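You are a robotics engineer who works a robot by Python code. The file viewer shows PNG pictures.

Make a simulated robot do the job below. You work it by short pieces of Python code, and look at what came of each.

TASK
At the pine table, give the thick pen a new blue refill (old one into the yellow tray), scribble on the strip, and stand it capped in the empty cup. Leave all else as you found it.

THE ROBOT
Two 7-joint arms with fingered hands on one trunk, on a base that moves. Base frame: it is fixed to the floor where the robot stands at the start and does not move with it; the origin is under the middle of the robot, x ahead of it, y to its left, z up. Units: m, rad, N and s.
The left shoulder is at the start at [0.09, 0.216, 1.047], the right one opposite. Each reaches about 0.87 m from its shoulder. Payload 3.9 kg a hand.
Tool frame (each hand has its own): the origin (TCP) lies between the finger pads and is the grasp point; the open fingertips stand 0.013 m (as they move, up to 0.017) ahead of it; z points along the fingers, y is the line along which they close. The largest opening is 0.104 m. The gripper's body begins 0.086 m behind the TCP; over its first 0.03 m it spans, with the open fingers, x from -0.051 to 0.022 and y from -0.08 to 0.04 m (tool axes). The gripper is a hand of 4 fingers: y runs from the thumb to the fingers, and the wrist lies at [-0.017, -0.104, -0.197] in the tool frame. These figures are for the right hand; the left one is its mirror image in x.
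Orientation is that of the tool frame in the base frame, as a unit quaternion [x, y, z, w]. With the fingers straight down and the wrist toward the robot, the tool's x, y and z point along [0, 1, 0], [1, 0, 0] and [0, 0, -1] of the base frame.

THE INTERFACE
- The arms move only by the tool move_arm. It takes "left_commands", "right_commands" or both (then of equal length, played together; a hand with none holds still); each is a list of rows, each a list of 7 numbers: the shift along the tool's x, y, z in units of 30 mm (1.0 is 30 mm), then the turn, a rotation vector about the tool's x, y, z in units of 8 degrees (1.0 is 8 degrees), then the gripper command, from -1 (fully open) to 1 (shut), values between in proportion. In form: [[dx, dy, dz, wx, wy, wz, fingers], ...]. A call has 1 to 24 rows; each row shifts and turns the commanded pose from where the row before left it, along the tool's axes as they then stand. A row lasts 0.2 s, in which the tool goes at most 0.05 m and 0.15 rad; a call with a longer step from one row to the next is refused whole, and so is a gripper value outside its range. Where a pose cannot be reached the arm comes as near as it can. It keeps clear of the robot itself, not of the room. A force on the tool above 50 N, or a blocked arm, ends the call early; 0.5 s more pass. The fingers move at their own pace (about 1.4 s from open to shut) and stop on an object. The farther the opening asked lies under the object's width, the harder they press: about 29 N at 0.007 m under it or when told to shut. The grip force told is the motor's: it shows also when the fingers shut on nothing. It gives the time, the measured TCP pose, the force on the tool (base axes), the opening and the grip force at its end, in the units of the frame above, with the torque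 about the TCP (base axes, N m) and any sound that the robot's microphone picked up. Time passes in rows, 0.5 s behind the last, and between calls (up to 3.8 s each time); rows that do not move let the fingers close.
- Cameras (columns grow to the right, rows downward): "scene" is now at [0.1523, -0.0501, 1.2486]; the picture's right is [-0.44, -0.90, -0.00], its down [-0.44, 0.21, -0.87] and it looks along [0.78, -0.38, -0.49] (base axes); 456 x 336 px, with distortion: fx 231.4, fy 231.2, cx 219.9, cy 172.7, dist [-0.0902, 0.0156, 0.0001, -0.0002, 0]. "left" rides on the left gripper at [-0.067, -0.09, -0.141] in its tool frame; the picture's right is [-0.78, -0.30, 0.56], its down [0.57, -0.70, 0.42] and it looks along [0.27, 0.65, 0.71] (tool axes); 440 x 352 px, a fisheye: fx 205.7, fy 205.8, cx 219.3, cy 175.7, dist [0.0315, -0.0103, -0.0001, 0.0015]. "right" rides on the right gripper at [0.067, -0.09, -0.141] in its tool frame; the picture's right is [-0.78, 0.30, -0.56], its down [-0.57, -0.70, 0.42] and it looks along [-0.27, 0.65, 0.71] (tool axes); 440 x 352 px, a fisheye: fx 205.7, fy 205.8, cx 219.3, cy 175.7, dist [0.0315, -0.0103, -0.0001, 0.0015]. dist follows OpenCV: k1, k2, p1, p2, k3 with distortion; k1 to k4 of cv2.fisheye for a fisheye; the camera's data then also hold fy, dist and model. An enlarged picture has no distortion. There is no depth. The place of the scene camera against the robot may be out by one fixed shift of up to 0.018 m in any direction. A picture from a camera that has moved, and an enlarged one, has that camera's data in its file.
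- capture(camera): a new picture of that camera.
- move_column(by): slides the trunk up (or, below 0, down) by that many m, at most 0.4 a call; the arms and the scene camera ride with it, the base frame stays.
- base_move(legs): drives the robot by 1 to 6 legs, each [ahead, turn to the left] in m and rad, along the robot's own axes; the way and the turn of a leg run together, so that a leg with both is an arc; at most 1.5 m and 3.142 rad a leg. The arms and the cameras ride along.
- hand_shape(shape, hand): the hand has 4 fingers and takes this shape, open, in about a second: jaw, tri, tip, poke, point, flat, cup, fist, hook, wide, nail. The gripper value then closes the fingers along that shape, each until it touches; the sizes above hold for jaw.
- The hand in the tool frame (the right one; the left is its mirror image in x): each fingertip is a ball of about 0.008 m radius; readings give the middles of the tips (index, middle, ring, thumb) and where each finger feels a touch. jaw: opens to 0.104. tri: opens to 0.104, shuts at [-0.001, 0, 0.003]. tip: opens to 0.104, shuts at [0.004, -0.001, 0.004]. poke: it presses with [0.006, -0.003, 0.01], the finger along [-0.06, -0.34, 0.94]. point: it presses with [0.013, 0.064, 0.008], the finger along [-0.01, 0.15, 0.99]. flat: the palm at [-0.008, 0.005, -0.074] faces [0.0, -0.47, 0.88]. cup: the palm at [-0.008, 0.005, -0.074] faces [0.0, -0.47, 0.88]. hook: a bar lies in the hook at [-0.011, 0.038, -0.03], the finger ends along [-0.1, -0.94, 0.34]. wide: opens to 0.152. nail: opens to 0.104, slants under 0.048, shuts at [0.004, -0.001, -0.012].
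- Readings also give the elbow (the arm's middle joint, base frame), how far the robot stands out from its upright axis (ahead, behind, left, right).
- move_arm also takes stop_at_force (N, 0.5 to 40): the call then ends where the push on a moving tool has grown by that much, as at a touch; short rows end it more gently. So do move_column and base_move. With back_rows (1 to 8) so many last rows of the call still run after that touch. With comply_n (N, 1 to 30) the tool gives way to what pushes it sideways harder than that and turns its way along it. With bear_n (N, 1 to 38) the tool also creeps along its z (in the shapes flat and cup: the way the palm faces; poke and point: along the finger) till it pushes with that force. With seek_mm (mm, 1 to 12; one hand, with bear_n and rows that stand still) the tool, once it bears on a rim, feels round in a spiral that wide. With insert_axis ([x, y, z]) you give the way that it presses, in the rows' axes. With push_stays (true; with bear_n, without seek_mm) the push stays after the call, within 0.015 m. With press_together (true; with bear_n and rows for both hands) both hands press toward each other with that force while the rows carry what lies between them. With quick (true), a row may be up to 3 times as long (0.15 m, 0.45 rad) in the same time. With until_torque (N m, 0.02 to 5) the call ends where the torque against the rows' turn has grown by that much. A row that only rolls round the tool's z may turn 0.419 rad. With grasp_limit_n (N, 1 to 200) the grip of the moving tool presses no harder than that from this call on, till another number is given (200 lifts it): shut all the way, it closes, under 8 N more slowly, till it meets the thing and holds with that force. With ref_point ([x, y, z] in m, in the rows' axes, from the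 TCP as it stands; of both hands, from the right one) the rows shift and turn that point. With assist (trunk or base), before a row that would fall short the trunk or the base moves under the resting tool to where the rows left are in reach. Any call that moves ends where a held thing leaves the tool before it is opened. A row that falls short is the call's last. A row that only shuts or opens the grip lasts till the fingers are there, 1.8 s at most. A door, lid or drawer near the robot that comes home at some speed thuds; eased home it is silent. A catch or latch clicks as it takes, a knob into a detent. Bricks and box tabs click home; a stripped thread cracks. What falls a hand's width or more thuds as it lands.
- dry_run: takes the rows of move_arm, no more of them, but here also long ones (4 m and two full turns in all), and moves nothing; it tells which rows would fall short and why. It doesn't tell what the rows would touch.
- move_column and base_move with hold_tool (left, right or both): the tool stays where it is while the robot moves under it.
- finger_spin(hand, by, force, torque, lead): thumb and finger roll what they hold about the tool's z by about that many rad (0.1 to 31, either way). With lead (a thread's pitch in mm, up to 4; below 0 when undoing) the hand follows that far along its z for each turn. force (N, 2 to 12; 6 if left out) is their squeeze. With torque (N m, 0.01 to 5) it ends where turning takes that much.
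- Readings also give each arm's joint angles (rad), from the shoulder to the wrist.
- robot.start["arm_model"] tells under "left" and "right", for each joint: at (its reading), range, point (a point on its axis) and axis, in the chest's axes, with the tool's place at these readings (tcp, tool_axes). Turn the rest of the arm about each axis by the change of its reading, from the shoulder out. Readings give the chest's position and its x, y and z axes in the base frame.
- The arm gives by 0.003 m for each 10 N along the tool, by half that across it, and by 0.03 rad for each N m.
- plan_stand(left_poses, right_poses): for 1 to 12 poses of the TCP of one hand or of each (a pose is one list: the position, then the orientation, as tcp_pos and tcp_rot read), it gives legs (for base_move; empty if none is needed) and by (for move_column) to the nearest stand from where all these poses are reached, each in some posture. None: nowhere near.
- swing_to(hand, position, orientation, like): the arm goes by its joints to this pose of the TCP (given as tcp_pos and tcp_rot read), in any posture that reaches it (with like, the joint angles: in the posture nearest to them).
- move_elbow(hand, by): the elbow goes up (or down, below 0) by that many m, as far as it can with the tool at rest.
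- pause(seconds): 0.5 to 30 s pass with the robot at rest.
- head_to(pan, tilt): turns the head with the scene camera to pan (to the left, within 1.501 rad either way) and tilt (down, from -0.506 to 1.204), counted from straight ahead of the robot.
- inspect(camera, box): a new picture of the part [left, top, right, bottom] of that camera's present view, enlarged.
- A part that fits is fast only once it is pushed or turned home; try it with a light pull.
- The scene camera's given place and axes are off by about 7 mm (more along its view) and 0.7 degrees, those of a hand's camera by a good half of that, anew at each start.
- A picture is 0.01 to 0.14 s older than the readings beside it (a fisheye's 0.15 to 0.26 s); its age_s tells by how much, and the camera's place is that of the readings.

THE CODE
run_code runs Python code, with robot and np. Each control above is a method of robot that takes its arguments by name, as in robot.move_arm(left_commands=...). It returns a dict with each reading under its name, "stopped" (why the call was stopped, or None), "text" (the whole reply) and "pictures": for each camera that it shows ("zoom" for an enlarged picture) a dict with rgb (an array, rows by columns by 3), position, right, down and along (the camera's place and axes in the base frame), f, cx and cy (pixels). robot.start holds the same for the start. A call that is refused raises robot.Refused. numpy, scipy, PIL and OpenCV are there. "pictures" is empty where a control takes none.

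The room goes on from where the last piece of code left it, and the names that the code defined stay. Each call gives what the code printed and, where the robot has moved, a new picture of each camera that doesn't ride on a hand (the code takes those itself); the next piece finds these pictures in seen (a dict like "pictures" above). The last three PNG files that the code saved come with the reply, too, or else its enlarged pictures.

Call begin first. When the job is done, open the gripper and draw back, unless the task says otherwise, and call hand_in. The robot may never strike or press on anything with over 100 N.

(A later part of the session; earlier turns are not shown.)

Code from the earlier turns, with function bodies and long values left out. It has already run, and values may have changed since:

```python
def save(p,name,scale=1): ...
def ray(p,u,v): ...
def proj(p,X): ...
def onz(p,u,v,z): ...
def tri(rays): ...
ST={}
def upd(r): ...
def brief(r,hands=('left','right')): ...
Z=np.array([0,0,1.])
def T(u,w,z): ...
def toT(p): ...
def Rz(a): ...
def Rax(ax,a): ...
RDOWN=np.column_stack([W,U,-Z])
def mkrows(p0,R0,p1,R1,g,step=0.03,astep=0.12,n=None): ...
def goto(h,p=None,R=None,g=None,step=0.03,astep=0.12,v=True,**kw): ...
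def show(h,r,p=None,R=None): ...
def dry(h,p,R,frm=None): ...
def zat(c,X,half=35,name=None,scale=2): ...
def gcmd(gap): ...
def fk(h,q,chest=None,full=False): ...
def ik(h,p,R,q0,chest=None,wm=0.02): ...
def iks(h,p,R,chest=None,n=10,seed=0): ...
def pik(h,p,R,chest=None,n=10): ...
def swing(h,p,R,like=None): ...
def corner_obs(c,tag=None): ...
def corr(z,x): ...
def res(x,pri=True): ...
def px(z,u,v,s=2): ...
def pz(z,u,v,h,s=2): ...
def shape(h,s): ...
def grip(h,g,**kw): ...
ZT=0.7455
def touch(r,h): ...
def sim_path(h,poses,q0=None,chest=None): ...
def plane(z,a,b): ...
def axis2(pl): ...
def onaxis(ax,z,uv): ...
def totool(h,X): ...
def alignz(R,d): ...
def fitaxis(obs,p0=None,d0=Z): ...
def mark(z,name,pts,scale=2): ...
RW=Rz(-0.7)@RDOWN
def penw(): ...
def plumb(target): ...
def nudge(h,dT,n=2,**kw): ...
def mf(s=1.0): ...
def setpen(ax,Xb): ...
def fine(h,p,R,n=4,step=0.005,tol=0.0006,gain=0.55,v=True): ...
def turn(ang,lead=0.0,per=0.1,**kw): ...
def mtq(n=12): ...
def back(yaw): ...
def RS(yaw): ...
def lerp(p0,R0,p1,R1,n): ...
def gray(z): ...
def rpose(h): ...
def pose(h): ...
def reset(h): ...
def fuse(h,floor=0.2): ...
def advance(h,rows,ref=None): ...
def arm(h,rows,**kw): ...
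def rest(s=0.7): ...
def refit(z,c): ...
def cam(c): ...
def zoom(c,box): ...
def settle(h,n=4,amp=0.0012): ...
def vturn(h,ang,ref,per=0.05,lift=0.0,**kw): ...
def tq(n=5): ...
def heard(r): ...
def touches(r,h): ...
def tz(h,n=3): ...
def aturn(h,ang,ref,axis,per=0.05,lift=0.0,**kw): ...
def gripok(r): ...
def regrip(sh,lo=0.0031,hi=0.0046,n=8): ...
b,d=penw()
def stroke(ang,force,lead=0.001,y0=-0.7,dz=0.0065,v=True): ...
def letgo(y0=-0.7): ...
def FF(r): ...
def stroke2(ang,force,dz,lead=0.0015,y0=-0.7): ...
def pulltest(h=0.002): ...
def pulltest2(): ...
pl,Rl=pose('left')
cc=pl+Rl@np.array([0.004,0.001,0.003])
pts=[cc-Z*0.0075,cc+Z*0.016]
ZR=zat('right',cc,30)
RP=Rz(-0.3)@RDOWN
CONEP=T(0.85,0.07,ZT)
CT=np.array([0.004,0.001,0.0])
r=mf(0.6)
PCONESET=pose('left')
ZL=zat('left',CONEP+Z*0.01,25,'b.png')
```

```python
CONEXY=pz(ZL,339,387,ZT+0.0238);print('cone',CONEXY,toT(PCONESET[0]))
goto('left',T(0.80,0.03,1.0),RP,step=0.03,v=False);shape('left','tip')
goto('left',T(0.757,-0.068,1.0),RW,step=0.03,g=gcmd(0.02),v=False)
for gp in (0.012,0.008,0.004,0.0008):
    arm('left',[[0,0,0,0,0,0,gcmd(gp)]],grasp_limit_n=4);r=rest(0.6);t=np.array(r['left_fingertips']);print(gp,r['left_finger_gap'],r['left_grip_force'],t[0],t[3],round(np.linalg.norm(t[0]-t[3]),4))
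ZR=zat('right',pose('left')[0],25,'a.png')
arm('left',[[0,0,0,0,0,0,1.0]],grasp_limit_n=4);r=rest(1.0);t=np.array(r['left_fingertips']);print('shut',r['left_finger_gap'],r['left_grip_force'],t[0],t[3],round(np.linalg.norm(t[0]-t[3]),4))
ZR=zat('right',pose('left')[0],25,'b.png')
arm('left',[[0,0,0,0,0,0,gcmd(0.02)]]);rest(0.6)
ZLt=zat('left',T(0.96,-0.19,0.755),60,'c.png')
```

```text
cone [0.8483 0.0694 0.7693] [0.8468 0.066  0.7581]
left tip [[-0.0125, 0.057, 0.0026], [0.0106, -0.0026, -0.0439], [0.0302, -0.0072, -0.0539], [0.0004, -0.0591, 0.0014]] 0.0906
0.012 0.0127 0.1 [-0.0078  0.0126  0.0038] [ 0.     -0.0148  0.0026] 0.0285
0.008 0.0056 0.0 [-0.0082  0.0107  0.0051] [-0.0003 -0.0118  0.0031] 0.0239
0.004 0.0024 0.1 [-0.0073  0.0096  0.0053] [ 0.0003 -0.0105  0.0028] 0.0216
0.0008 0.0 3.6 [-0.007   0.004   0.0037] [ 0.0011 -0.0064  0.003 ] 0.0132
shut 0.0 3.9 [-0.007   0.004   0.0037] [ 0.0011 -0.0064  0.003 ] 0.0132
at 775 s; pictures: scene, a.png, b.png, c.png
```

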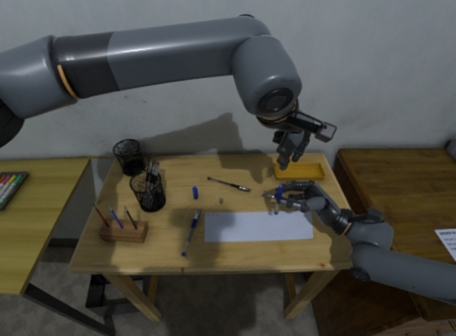

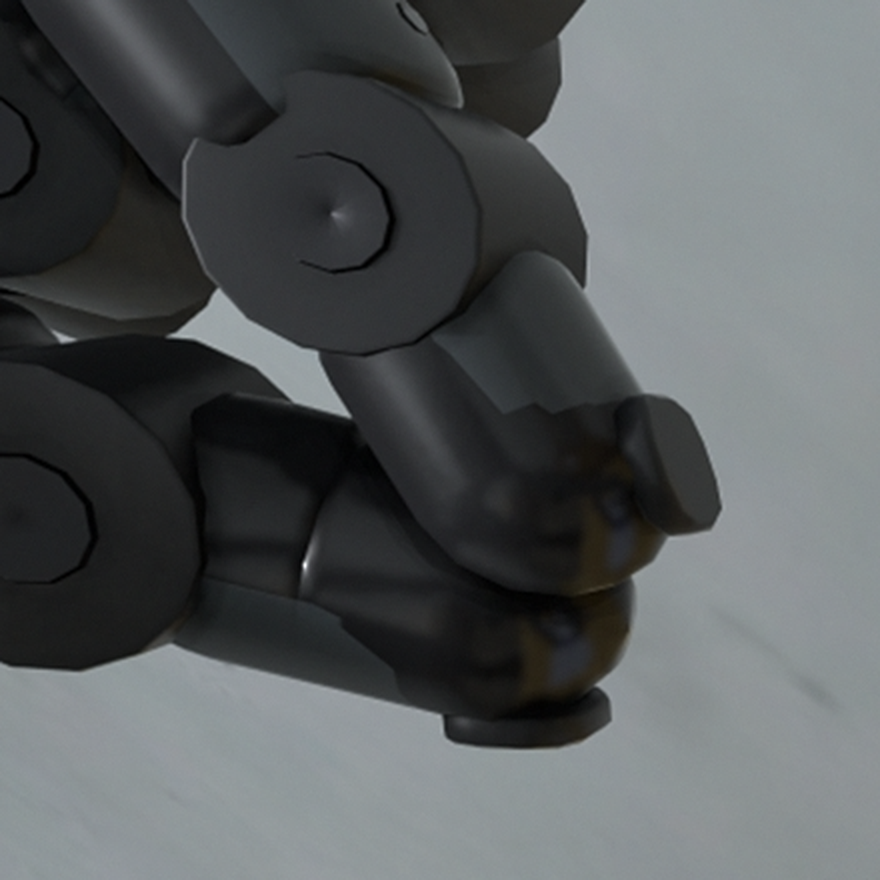

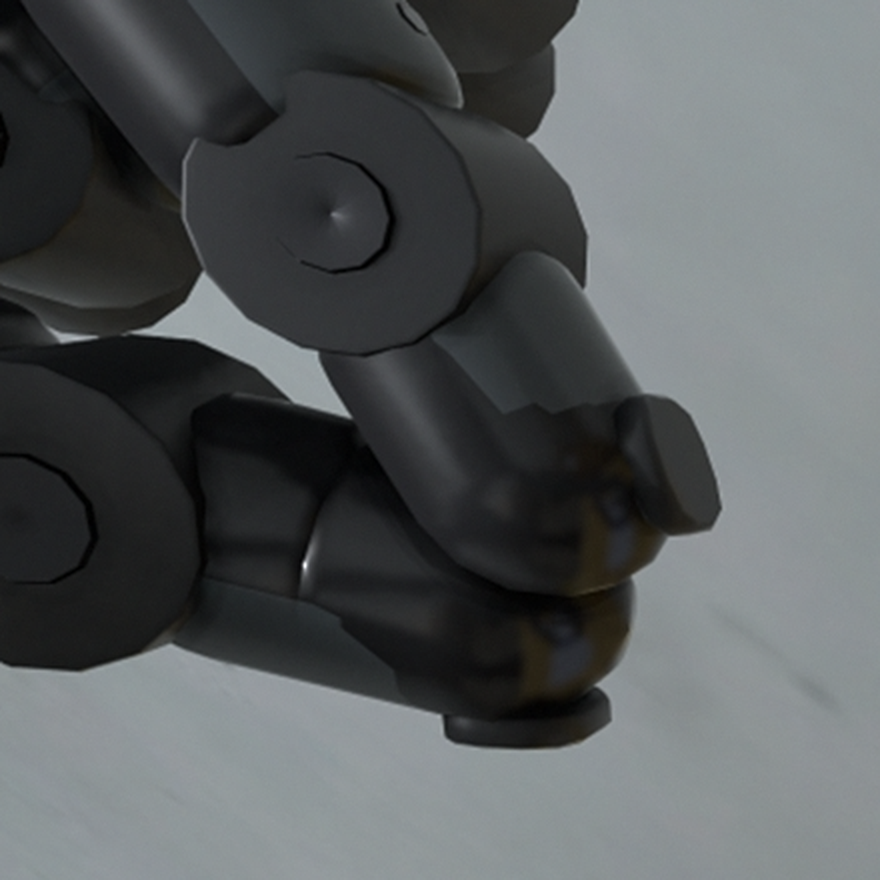

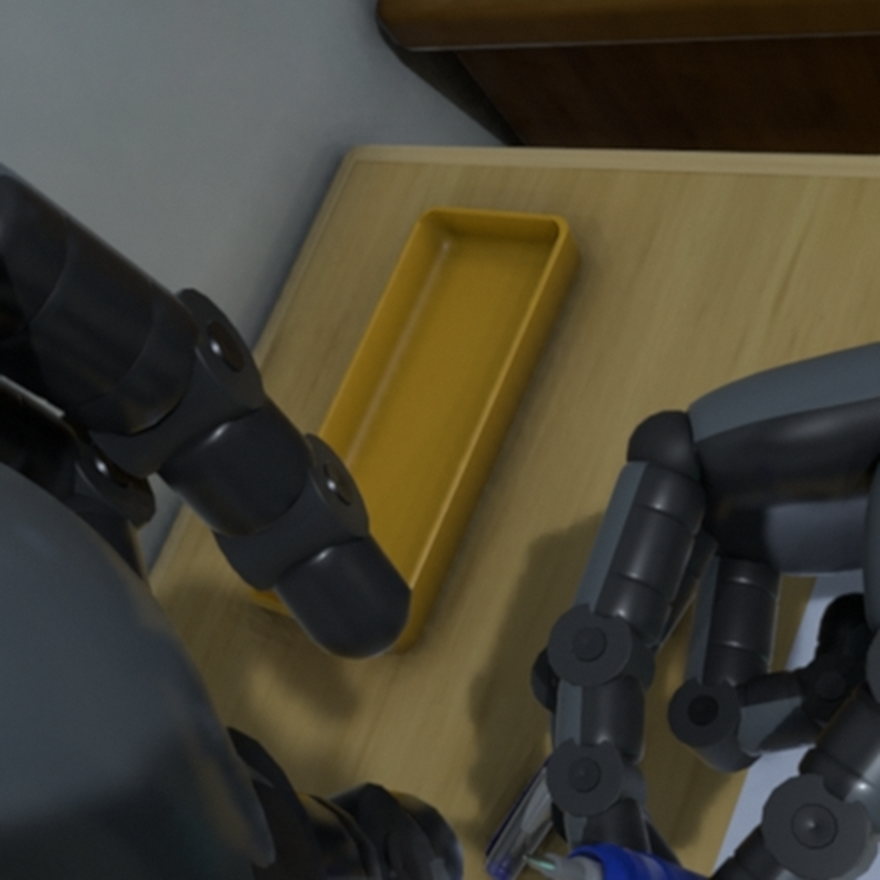

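```python
for k,uv in dict(FRtop=(430,207),NRtop=(567,215),NRbot=(580,262),NLbot=(407,652)).items(): print(k,pz(ZLt,*uv,ZT+(0.02 if 'top' in k else 0)))
ZSt=zat('scene',T(0.96,-0.19,0.755),34,'c.png')
b,d=penw();TIP=np.array([-0.0034,-0.0012,0.0034])
goto('left',b+Z*0.04-RW@TIP,RW,step=0.01,v=False);settle('left',4);rest(0.6)
ZR=zat('right',b+Z*0.02,40,'a.png');ZL=zat('left',b+Z*0.01,35,'b.png')
```

```text
FRtop [ 0.9964 -0.2806  0.7655]
NRtop [ 0.9333 -0.2811  0.7655]
NRbot [ 0.9345 -0.2733  0.7455]
NLbot [ 0.9384 -0.1156  0.7455]
at 781 s; pictures: scene, c.png, a.png, b.png
```

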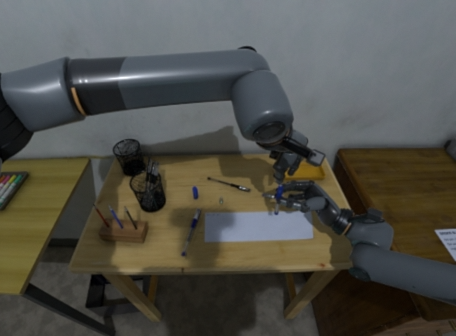

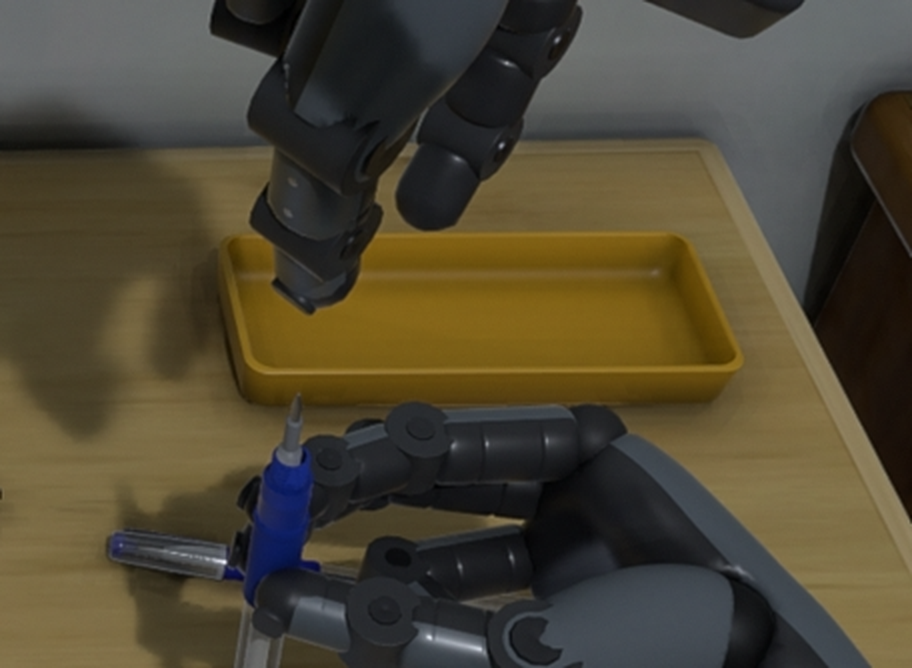

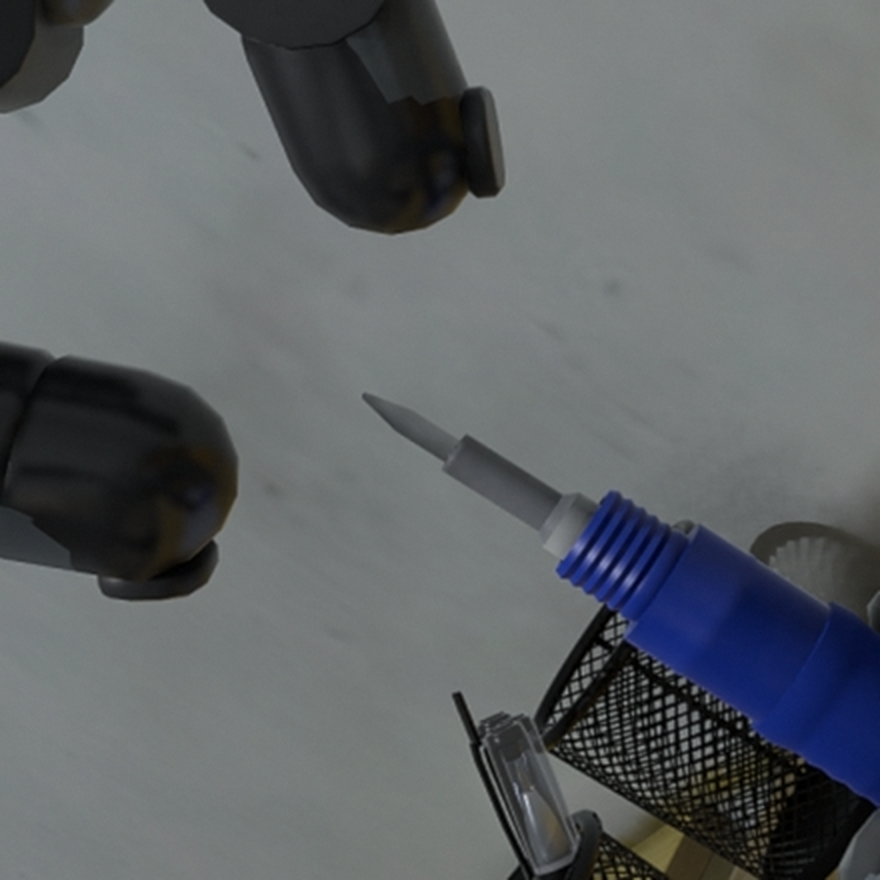

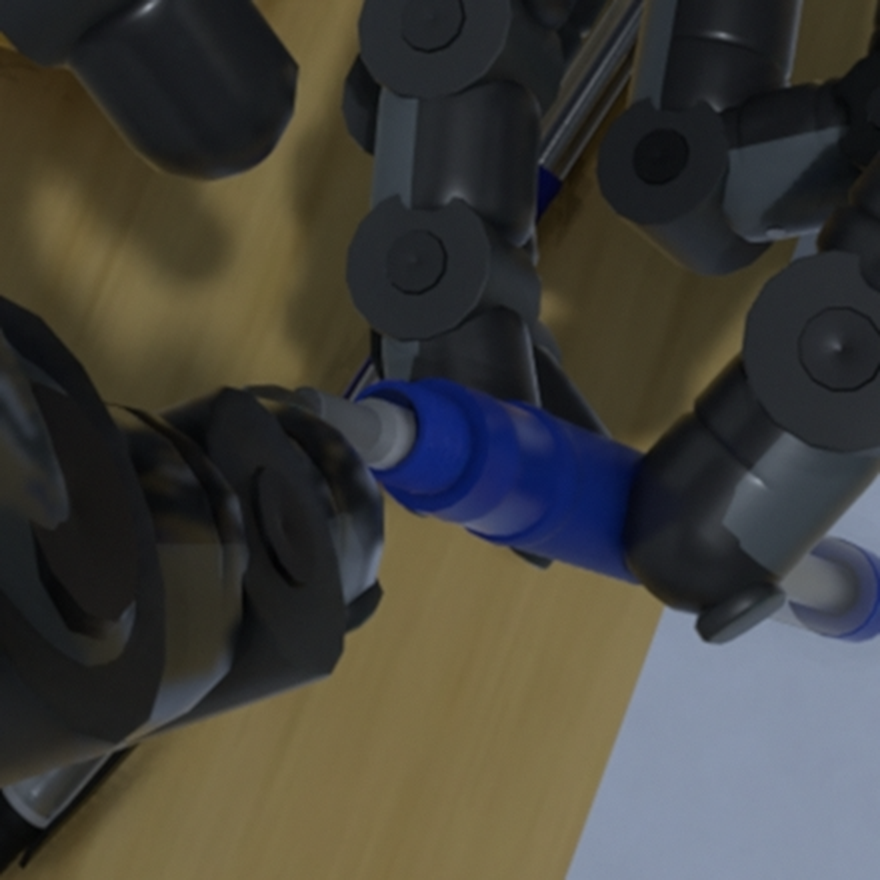

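```python
for k,uv in dict(FL=(222,236),FR=(685,232),NR=(746,370),NL=(243,374)).items(): print(k,pz(ZSt,*uv,ZT+0.019))
ax=fitaxis([(ZR,(585,531.5),1),(ZR,(662,581.5),1),(ZR,(793,663),1),(ZL,(430,447),1),(ZL,(838,590),1)],p0=b)
setpen(ax,onaxis(ax,ZR,(662,581.5)))
print('thread top',np.linalg.norm(onaxis(ax,ZR,(585,531.5))-onaxis(ax,ZR,(662,581.5))),'tip',np.linalg.norm(onaxis(ax,ZR,(365,396))-onaxis(ax,ZR,(662,581.5))))
H,e=tri([px(ZR,500,481),px(ZL,340,416)]);print(toT(H),e,toT(H-penw()[0]))
b,d=penw();H=np.array([H[0],H[1],b[2]+0.0162])
goto('left',H-RW@TIP,RW,step=0.005,g=gcmd(0.016));rest(0.8)
ZR=zat('right',H,30,'a.png');ZL=zat('left',H,30,'b.png');print(ST['left_fingertips'])
```

```text
FL [ 1.002  -0.1146  0.7645]
FR [ 1.001  -0.2825  0.7645]
NR [ 0.9315 -0.2812  0.7645]
NL [ 0.9325 -0.1099  0.7645]
axis [ 0.7558 -0.0671  0.9144] [0.002  0.0661 0.9978] res mm [-0.04  0.06 -0.02  0.   -0.  ]
PEN {'base': array([ 0.0317, -0.0024,  0.0075]), 'd': array([0.9951, 0.0295, 0.0939])} at x=0: [ 0.     -0.0033  0.0046]
thread top 0.007729494904866499 tip 0.028829048577430478
[ 0.7575 -0.0652  0.9308] [0.0013749469358136151, 0.0013749469358138474] [0.0017 0.0019 0.0165]
left T=[ 0.7606 -0.0634  0.9339] F=[-0.4757 -0.7897  0.5   ] tq=[-0.0221  0.0348 -0.03  ] gap=0.0151 gf=0.1 err=[-0. -0. -0.]mm 0.000rad stopped: None
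    ["left joints allow a turn about the tool's z of: [0.349, -2.269]"]
[[-0.0074, 0.015, 0.0053], [0.0101, -0.0027, -0.0452], [0.0299, -0.0078, -0.0537], [-0.0001, -0.0169, 0.0031]]
at 783 s; pictures: scene, a.png, b.png
```

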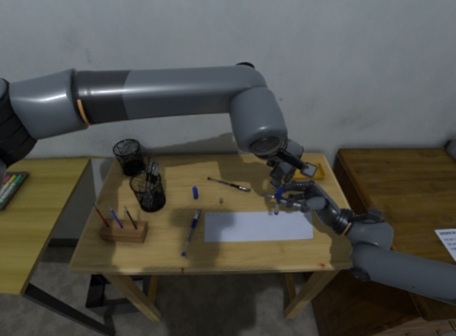

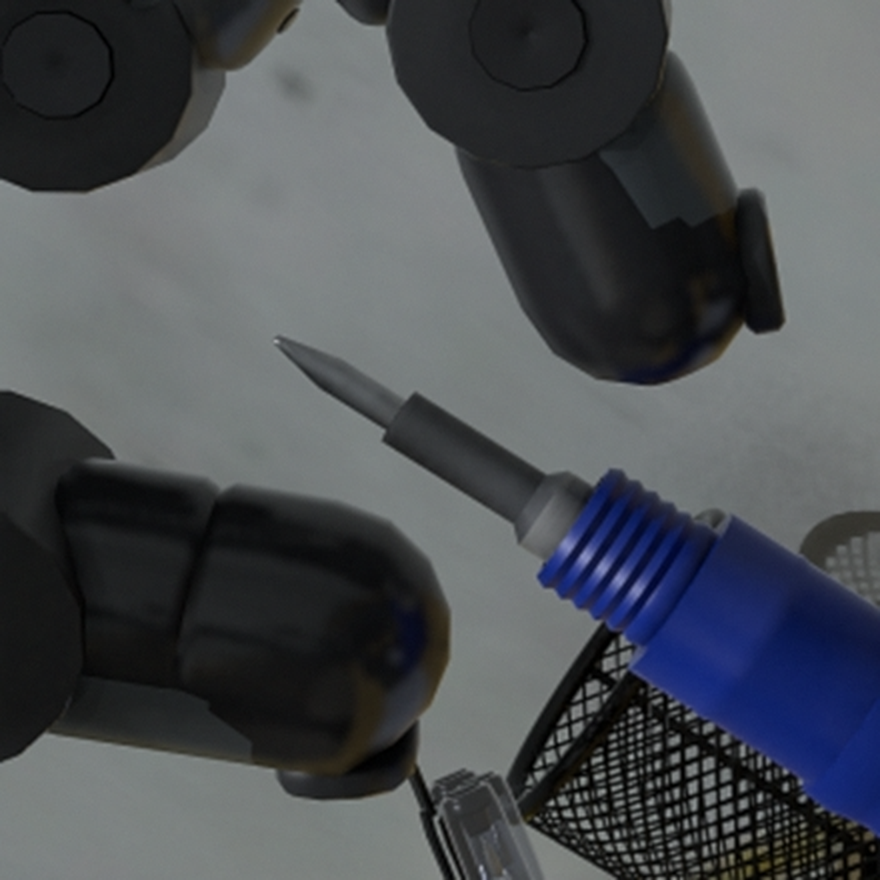

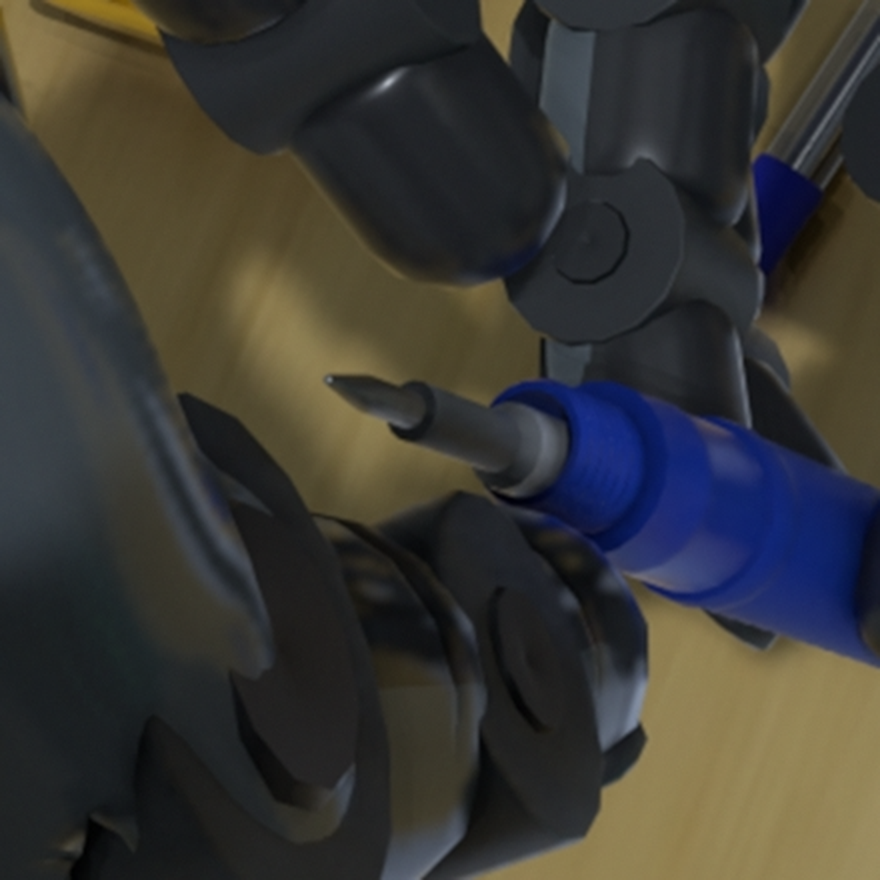

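```python
I,e1=tri([px(ZR,636,272),px(ZL,452,172)]);Th,e2=tri([px(ZR,325,640),px(ZL,520,650)]);Bc,e3=tri([px(ZR,466,459),px(ZL,456,426)])
print('index',totool('left',I),e1,'thumb',totool('left',Th),e2,'holder',totool('left',Bc),e3)
off=Bc-(I+Th)/2;print('holder - mid (T)',toT(off)*1000)
o2=toT(Bc-(pose('left')[0]+pose('left')[1]@TIP));print(o2*1000)
mv=(toT(off)+o2)/2;nudge('left',(mv[0],mv[1],0.0),n=1)
arm('left',[[0,0,0,0,0,0,gcmd(0.008)]],grasp_limit_n=4);arm('left',[[0,0,0,0,0,0,gcmd(0.004)]],grasp_limit_n=4);r=mf(0.5)
ZL=zat('left',H,30,'a.png')
arm('left',[[0,0,0,0,0,0,gcmd(0.0008)]],grasp_limit_n=4);r=mf(0.8);print(r['left_fingertips'])
ZR=zat('right',H,30,'b.png');ZL=zat('left',H,30,'c.png')
```

```text
index [-0.0106  0.0142  0.0051] [0.0007391073379031149, 0.0007391073379031061] thumb [-0.0032 -0.0167  0.0041] [5.754215944175346e-06, 5.754215944090532e-06] holder [-0.0046 -0.002   0.0042] [0.00035434529197344563, 0.0003543452919733397]
holder - mid (T) [0.8769 2.2226 0.4173]
[-1.437  -0.4134 -0.7873]
meanF L [-0.019  -0.0379  0.11  ] R [ 0.0387  0.4237 -0.13  ] L [ 0.7615 -0.0625  0.9348] R [ 0.7591 -0.0737  0.8825] gaps 0.0024 0.0057 gf 0.1 16.1
    [] ['right_touch: [[0.0079, 0.0049, 0.0043], [-0.0109, 0.0049, 0.0027], -, [-0.0002, -0.0077, 0.0029]]']
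meanF L [-0.2372 -0.0154  0.58  ] R [-0.0065 -0.0759  0.26  ] L [ 0.7615 -0.0625  0.9348] R [ 0.7591 -0.0737  0.8825] gaps 0.0 0.0057 gf 4.1 16.2
    ['left_touch: [[-0.004, 0.0003, 0.0066], -, -, [-0.0012, -0.0017, 0.0027]]'] ['right_touch: [[0.008, 0.0042, 0.0048], [-0.0115, 0.0046, 0.0025], -, [-0.0002, -0.0074, 0.0031]]']
[[-0.0074, 0.0066, 0.0051], [0.0107, -0.0035, -0.0533], [0.0304, -0.0059, -0.06], [0.0008, -0.0083, 0.0028]]
at 788 s; pictures: scene, a.png, b.png, c.png
```

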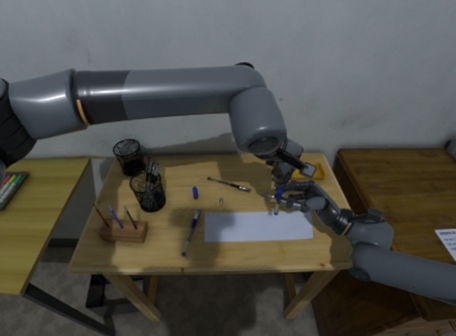

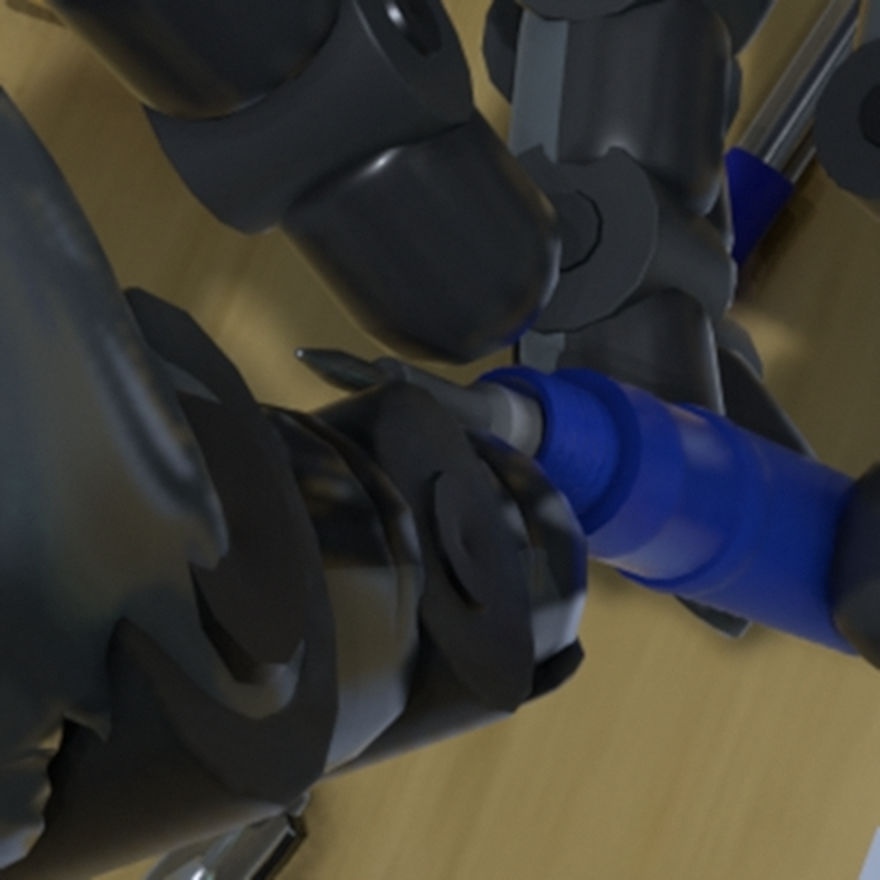

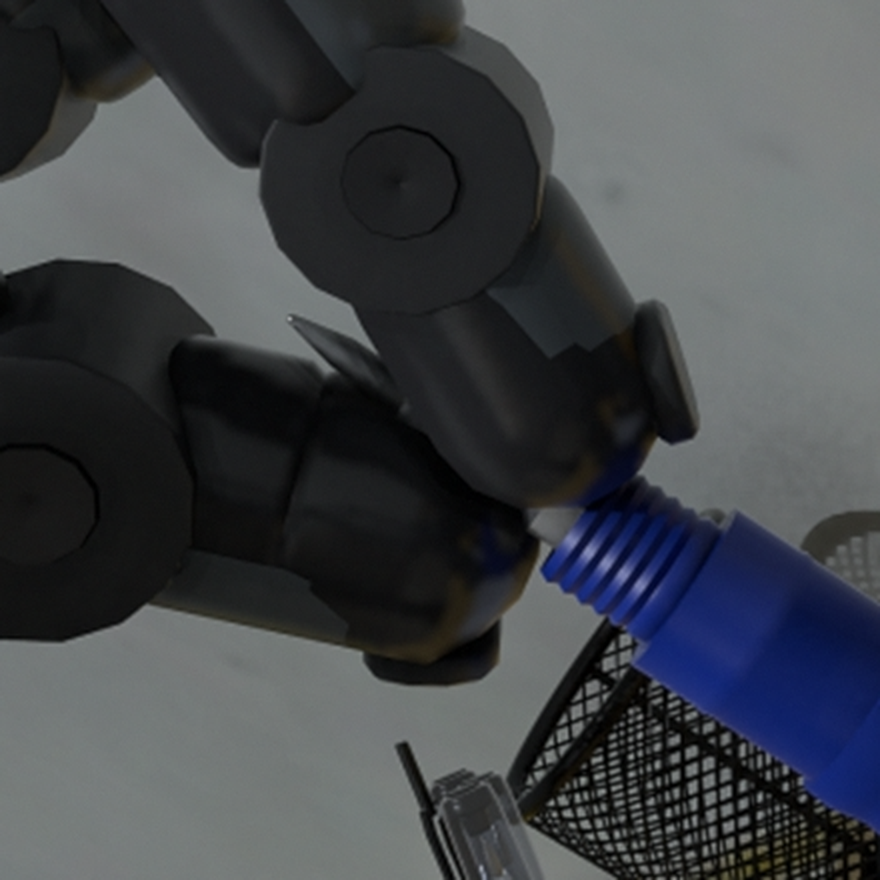

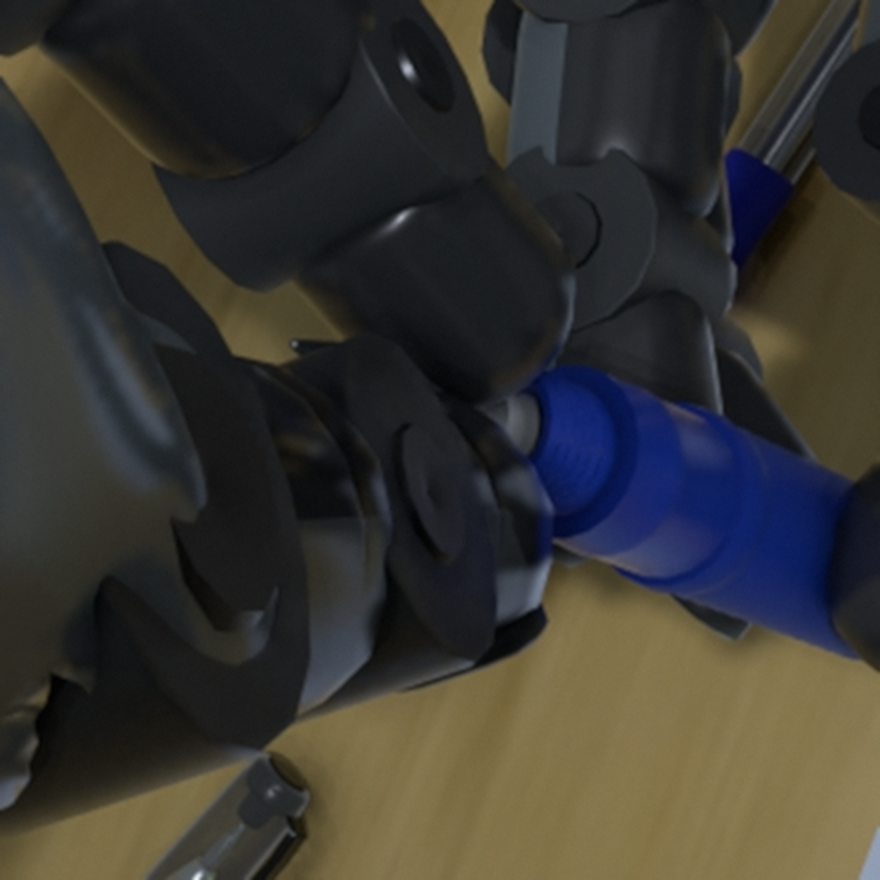

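```python
import inspect as _i
b,d=penw()
zl=zat('left',b+d*0.015,45,'a.png');zr=zat('right',b+d*0.015,45,'b.png')
s=cam('scene');save(s,'c.png',2)
print(toT(b),toT(d),toT(pose('left')[0]))
```

```text
[ 0.7558 -0.0671  0.9143] [0.002  0.0661 0.9978] [ 0.7615 -0.0625  0.9348]
at 788 s; pictures: a.png, b.png, c.png
```

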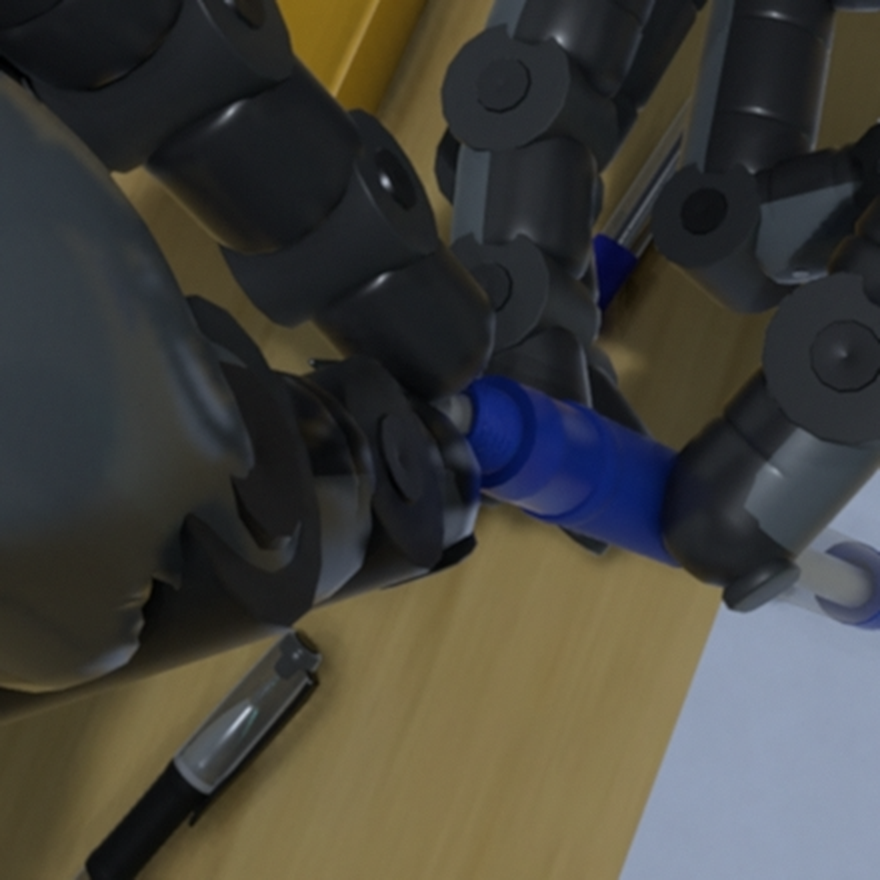

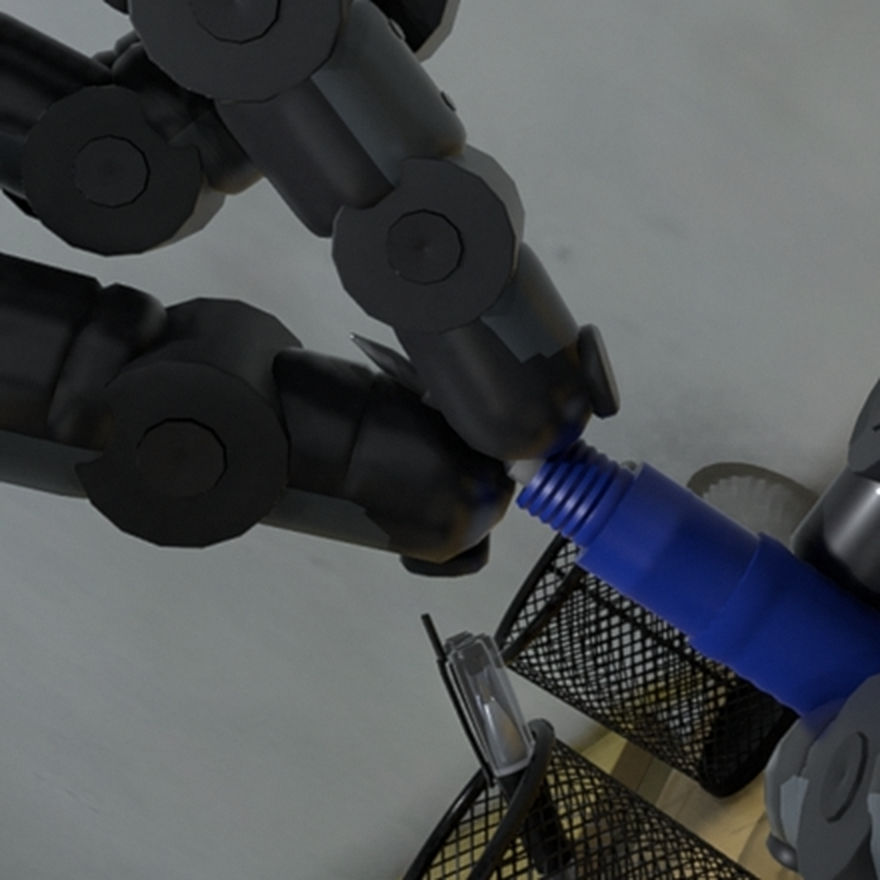

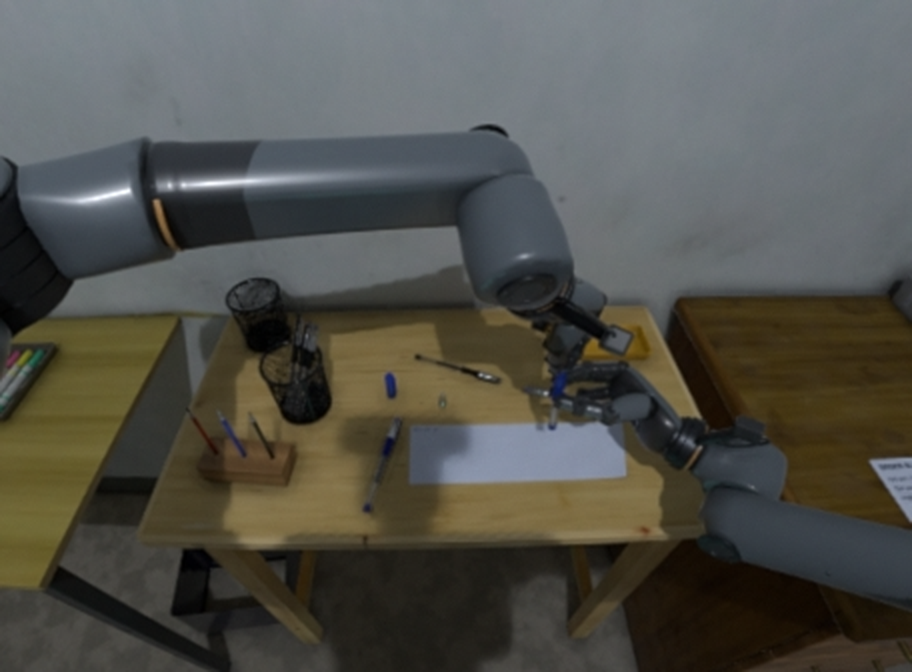

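```python
b,d=penw()
r=nudge('left',toT(d*0.012),n=4);heard(r);r=mf(0.8)
zl=zat('left',b+d*0.02,45,'a.png');zr=zat('right',b+d*0.02,45,'b.png')
p,R=pose('left')
dry('left',p+d*0.11,R)
```

```text
meanF L [-0.4083 -0.2301  0.18  ] R [ 0.4053  0.3029 -0.13  ] L [ 0.7617 -0.0624  0.9466] R [ 0.7591 -0.0737  0.8825] gaps 0.0 0.0054 gf 3.7 16.1
    ['left_touch: [[-0.0041, 0.0017, 0.005], -, -, [-0.0026, -0.0022, 0.0025]]'] ['right_touch: [[0.0077, 0.0056, 0.0037], [-0.0117, 0.0049, 0.0031], -, [-0.0006, -0.0066, 0.0031]]']
every row is in reach
left fingertips at the last pose, as now bent (base frame): [[0.703, -0.3, 1.051], [0.713, -0.283, 1.109], [0.728, -0.271, 1.117], [0.701, -0.285, 1.053]]
at 790 s; pictures: scene, a.png, b.png
```

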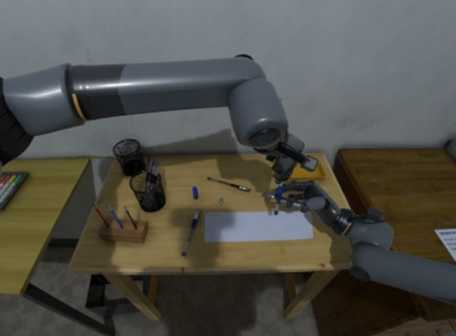

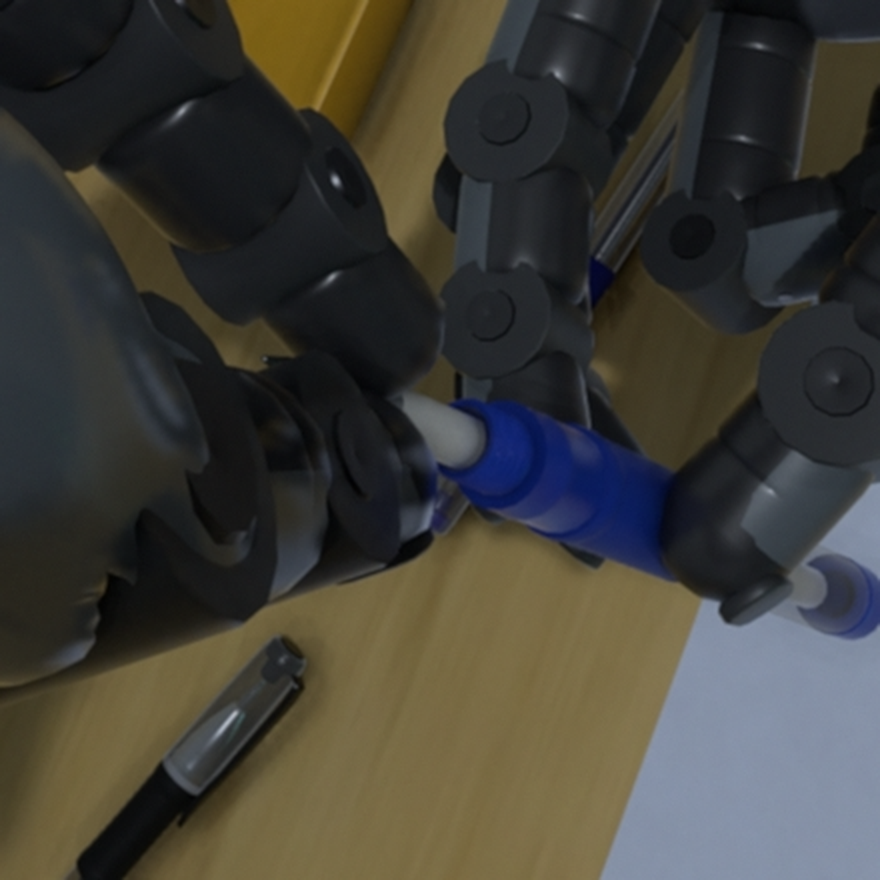

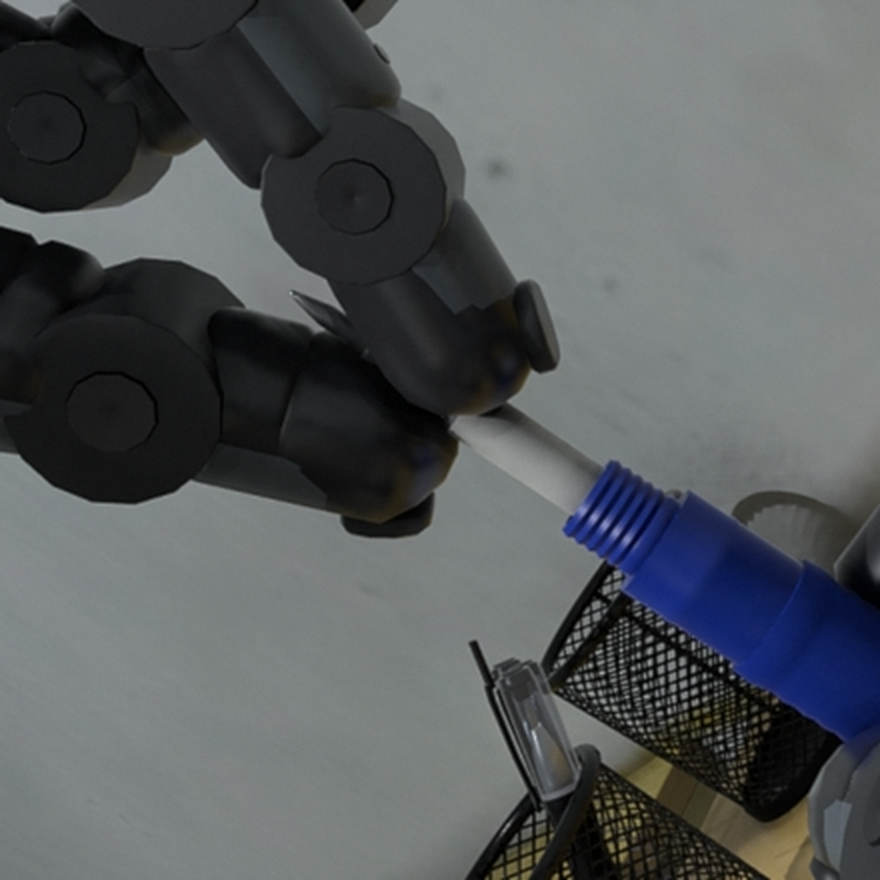

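```python
b,d=penw()
nudge('left',(-0.0005,-0.0003,0),n=1);r=mf(0.8)
for k in range(3):
    r=nudge('left',toT(d*0.025),n=5);heard(r);r=mf(0.8)
    if r['stopped']: break
    F=FF(r)
    if np.linalg.norm(F[:2])>0.2:
        mv=np.clip(F[:2]*0.0012,-0.001,0.001);nudge('left',(mv[0],mv[1],0),n=1);rest(0.5)
zl=zat('left',b+d*0.04,80,'a.png');zr=zat('right',b+d*0.05,100,'b.png')
```

```text
meanF L [-0.5029 -0.0402 -0.14  ] R [ 0.4459 -0.0103  0.07  ] L [ 0.7612 -0.0627  0.9466] R [ 0.7591 -0.0737  0.8825] gaps 0.0 0.005 gf 3.9 15.9
    ['left_touch: [[-0.0054, 0.001, 0.0052], -, -, [-0.0032, -0.0016, 0.003]]'] ['right_touch: [[0.0087, 0.0055, 0.0045], [-0.0109, 0.0041, 0.0036], -, [-0.0007, -0.0079, 0.003]]']
meanF L [-0.2366  0.3325 -0.14  ] R [-0.1007  0.2721 -0.22  ] L [ 0.7614 -0.061   0.9715] R [ 0.7591 -0.0737  0.8825] gaps 0.0 0.0051 gf 4.2 16.2
    ['left_touch: [[-0.0049, 0.0026, 0.0058], -, -, [-0.0034, -0.0018, 0.0025]]'] ['right_touch: [[0.0078, 0.0051, 0.0039], [-0.0114, 0.0038, 0.003], -, [-0.0003, -0.0078, 0.0026]]']
meanF L [-0.032  -0.1897 -0.27  ] R [-0.2526  0.1902  0.01  ] L [ 0.7615 -0.0591  0.9967] R [ 0.7591 -0.0737  0.8825] gaps 0.0 0.0051 gf 3.6 16.9
    ['left_touch: [[-0.004, 0.0025, 0.0056], -, -, [-0.0031, -0.0021, 0.0029]]'] ['right_touch: [[0.0077, 0.0053, 0.0033], [-0.0106, 0.0038, 0.0027], -, [0.0003, -0.0078, 0.0037]]']
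meanF L [-0.1392 -0.0251  0.13  ] R [0.0955 0.3793 0.25  ] L [ 0.7614 -0.0575  1.0216] R [ 0.7591 -0.0737  0.8825] gaps 0.0 0.0065 gf 3.6 15.8
    ['left_touch: [[-0.0035, 0.0023, 0.0058], -, -, [-0.0027, -0.0021, 0.0035]]'] ['right_touch: [[0.0075, 0.0039, 0.0033], [-0.0106, 0.0039, 0.0028], -, [-0.0013, -0.0084, 0.0032]]']
at 799 s; pictures: scene, a.png, b.png
```

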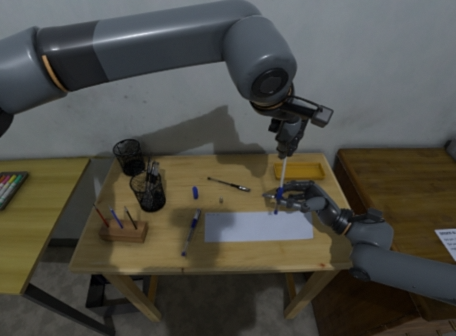

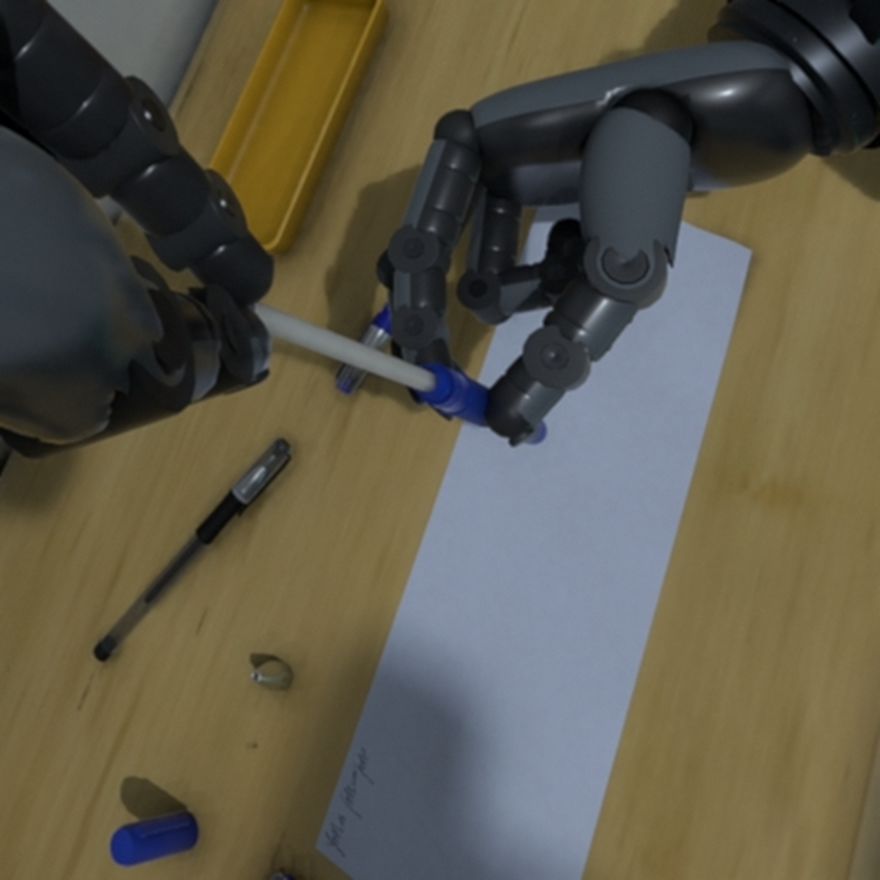

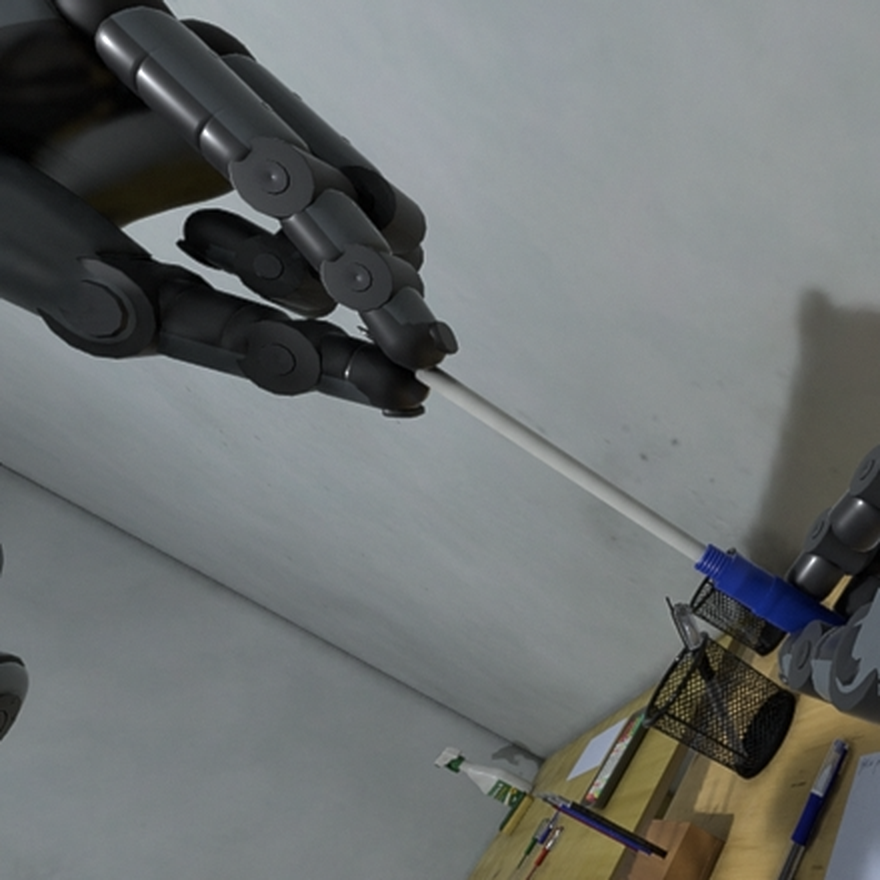

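```python
b,d=penw()
r=nudge('left',toT(d*0.010),n=3);r=mf(0.8)
REF0=dict(L=pose('left'),R=pose('right'),zl=zat('left',b+d*0.012,20),zr=zat('right',b+d*0.012,30))
r=nudge('left',toT(d*0.010),n=3);r=mf(0.8)
REF1=dict(L=pose('left'),R=pose('right'),zl=zat('left',b+d*0.012,20,'a.png'),zr=zat('right',b+d*0.012,30,'b.png'))
save(np.hstack([REF0['zl']['rgb'],REF0['zr']['rgb']]),'c.png')
```

```text
meanF L [-0.1143 -0.2591 -0.3   ] R [ 0.1651  0.3918 -0.24  ] L [ 0.7613 -0.0569  1.0319] R [ 0.7591 -0.0737  0.8825] gaps 0.0 0.0045 gf 4.3 16.4
    ['left_touch: [[-0.0036, 0.0017, 0.0043], -, -, [-0.0031, -0.0024, 0.0034]]'] ['right_touch: [[0.0083, 0.005, 0.0042], [-0.0106, 0.0035, 0.0028], -, [-0.0002, -0.0082, 0.003]]']
meanF L [ 0.0724 -0.2183  0.12  ] R [ 0.168   0.2242 -0.15  ] L [ 0.7613 -0.0561  1.0416] R [ 0.7591 -0.0737  0.8825] gaps 0.0 0.0045 gf 3.8 16.0
    ['left_touch: [[-0.0046, 0.0025, 0.0053], -, -, [-0.003, -0.002, 0.0026]]'] ['right_touch: [[0.008, 0.005, 0.0038], [-0.0104, 0.0043, 0.003], -, [0.0002, -0.0078, 0.0031]]']
at 803 s; pictures: scene, a.png, b.png, c.png
```

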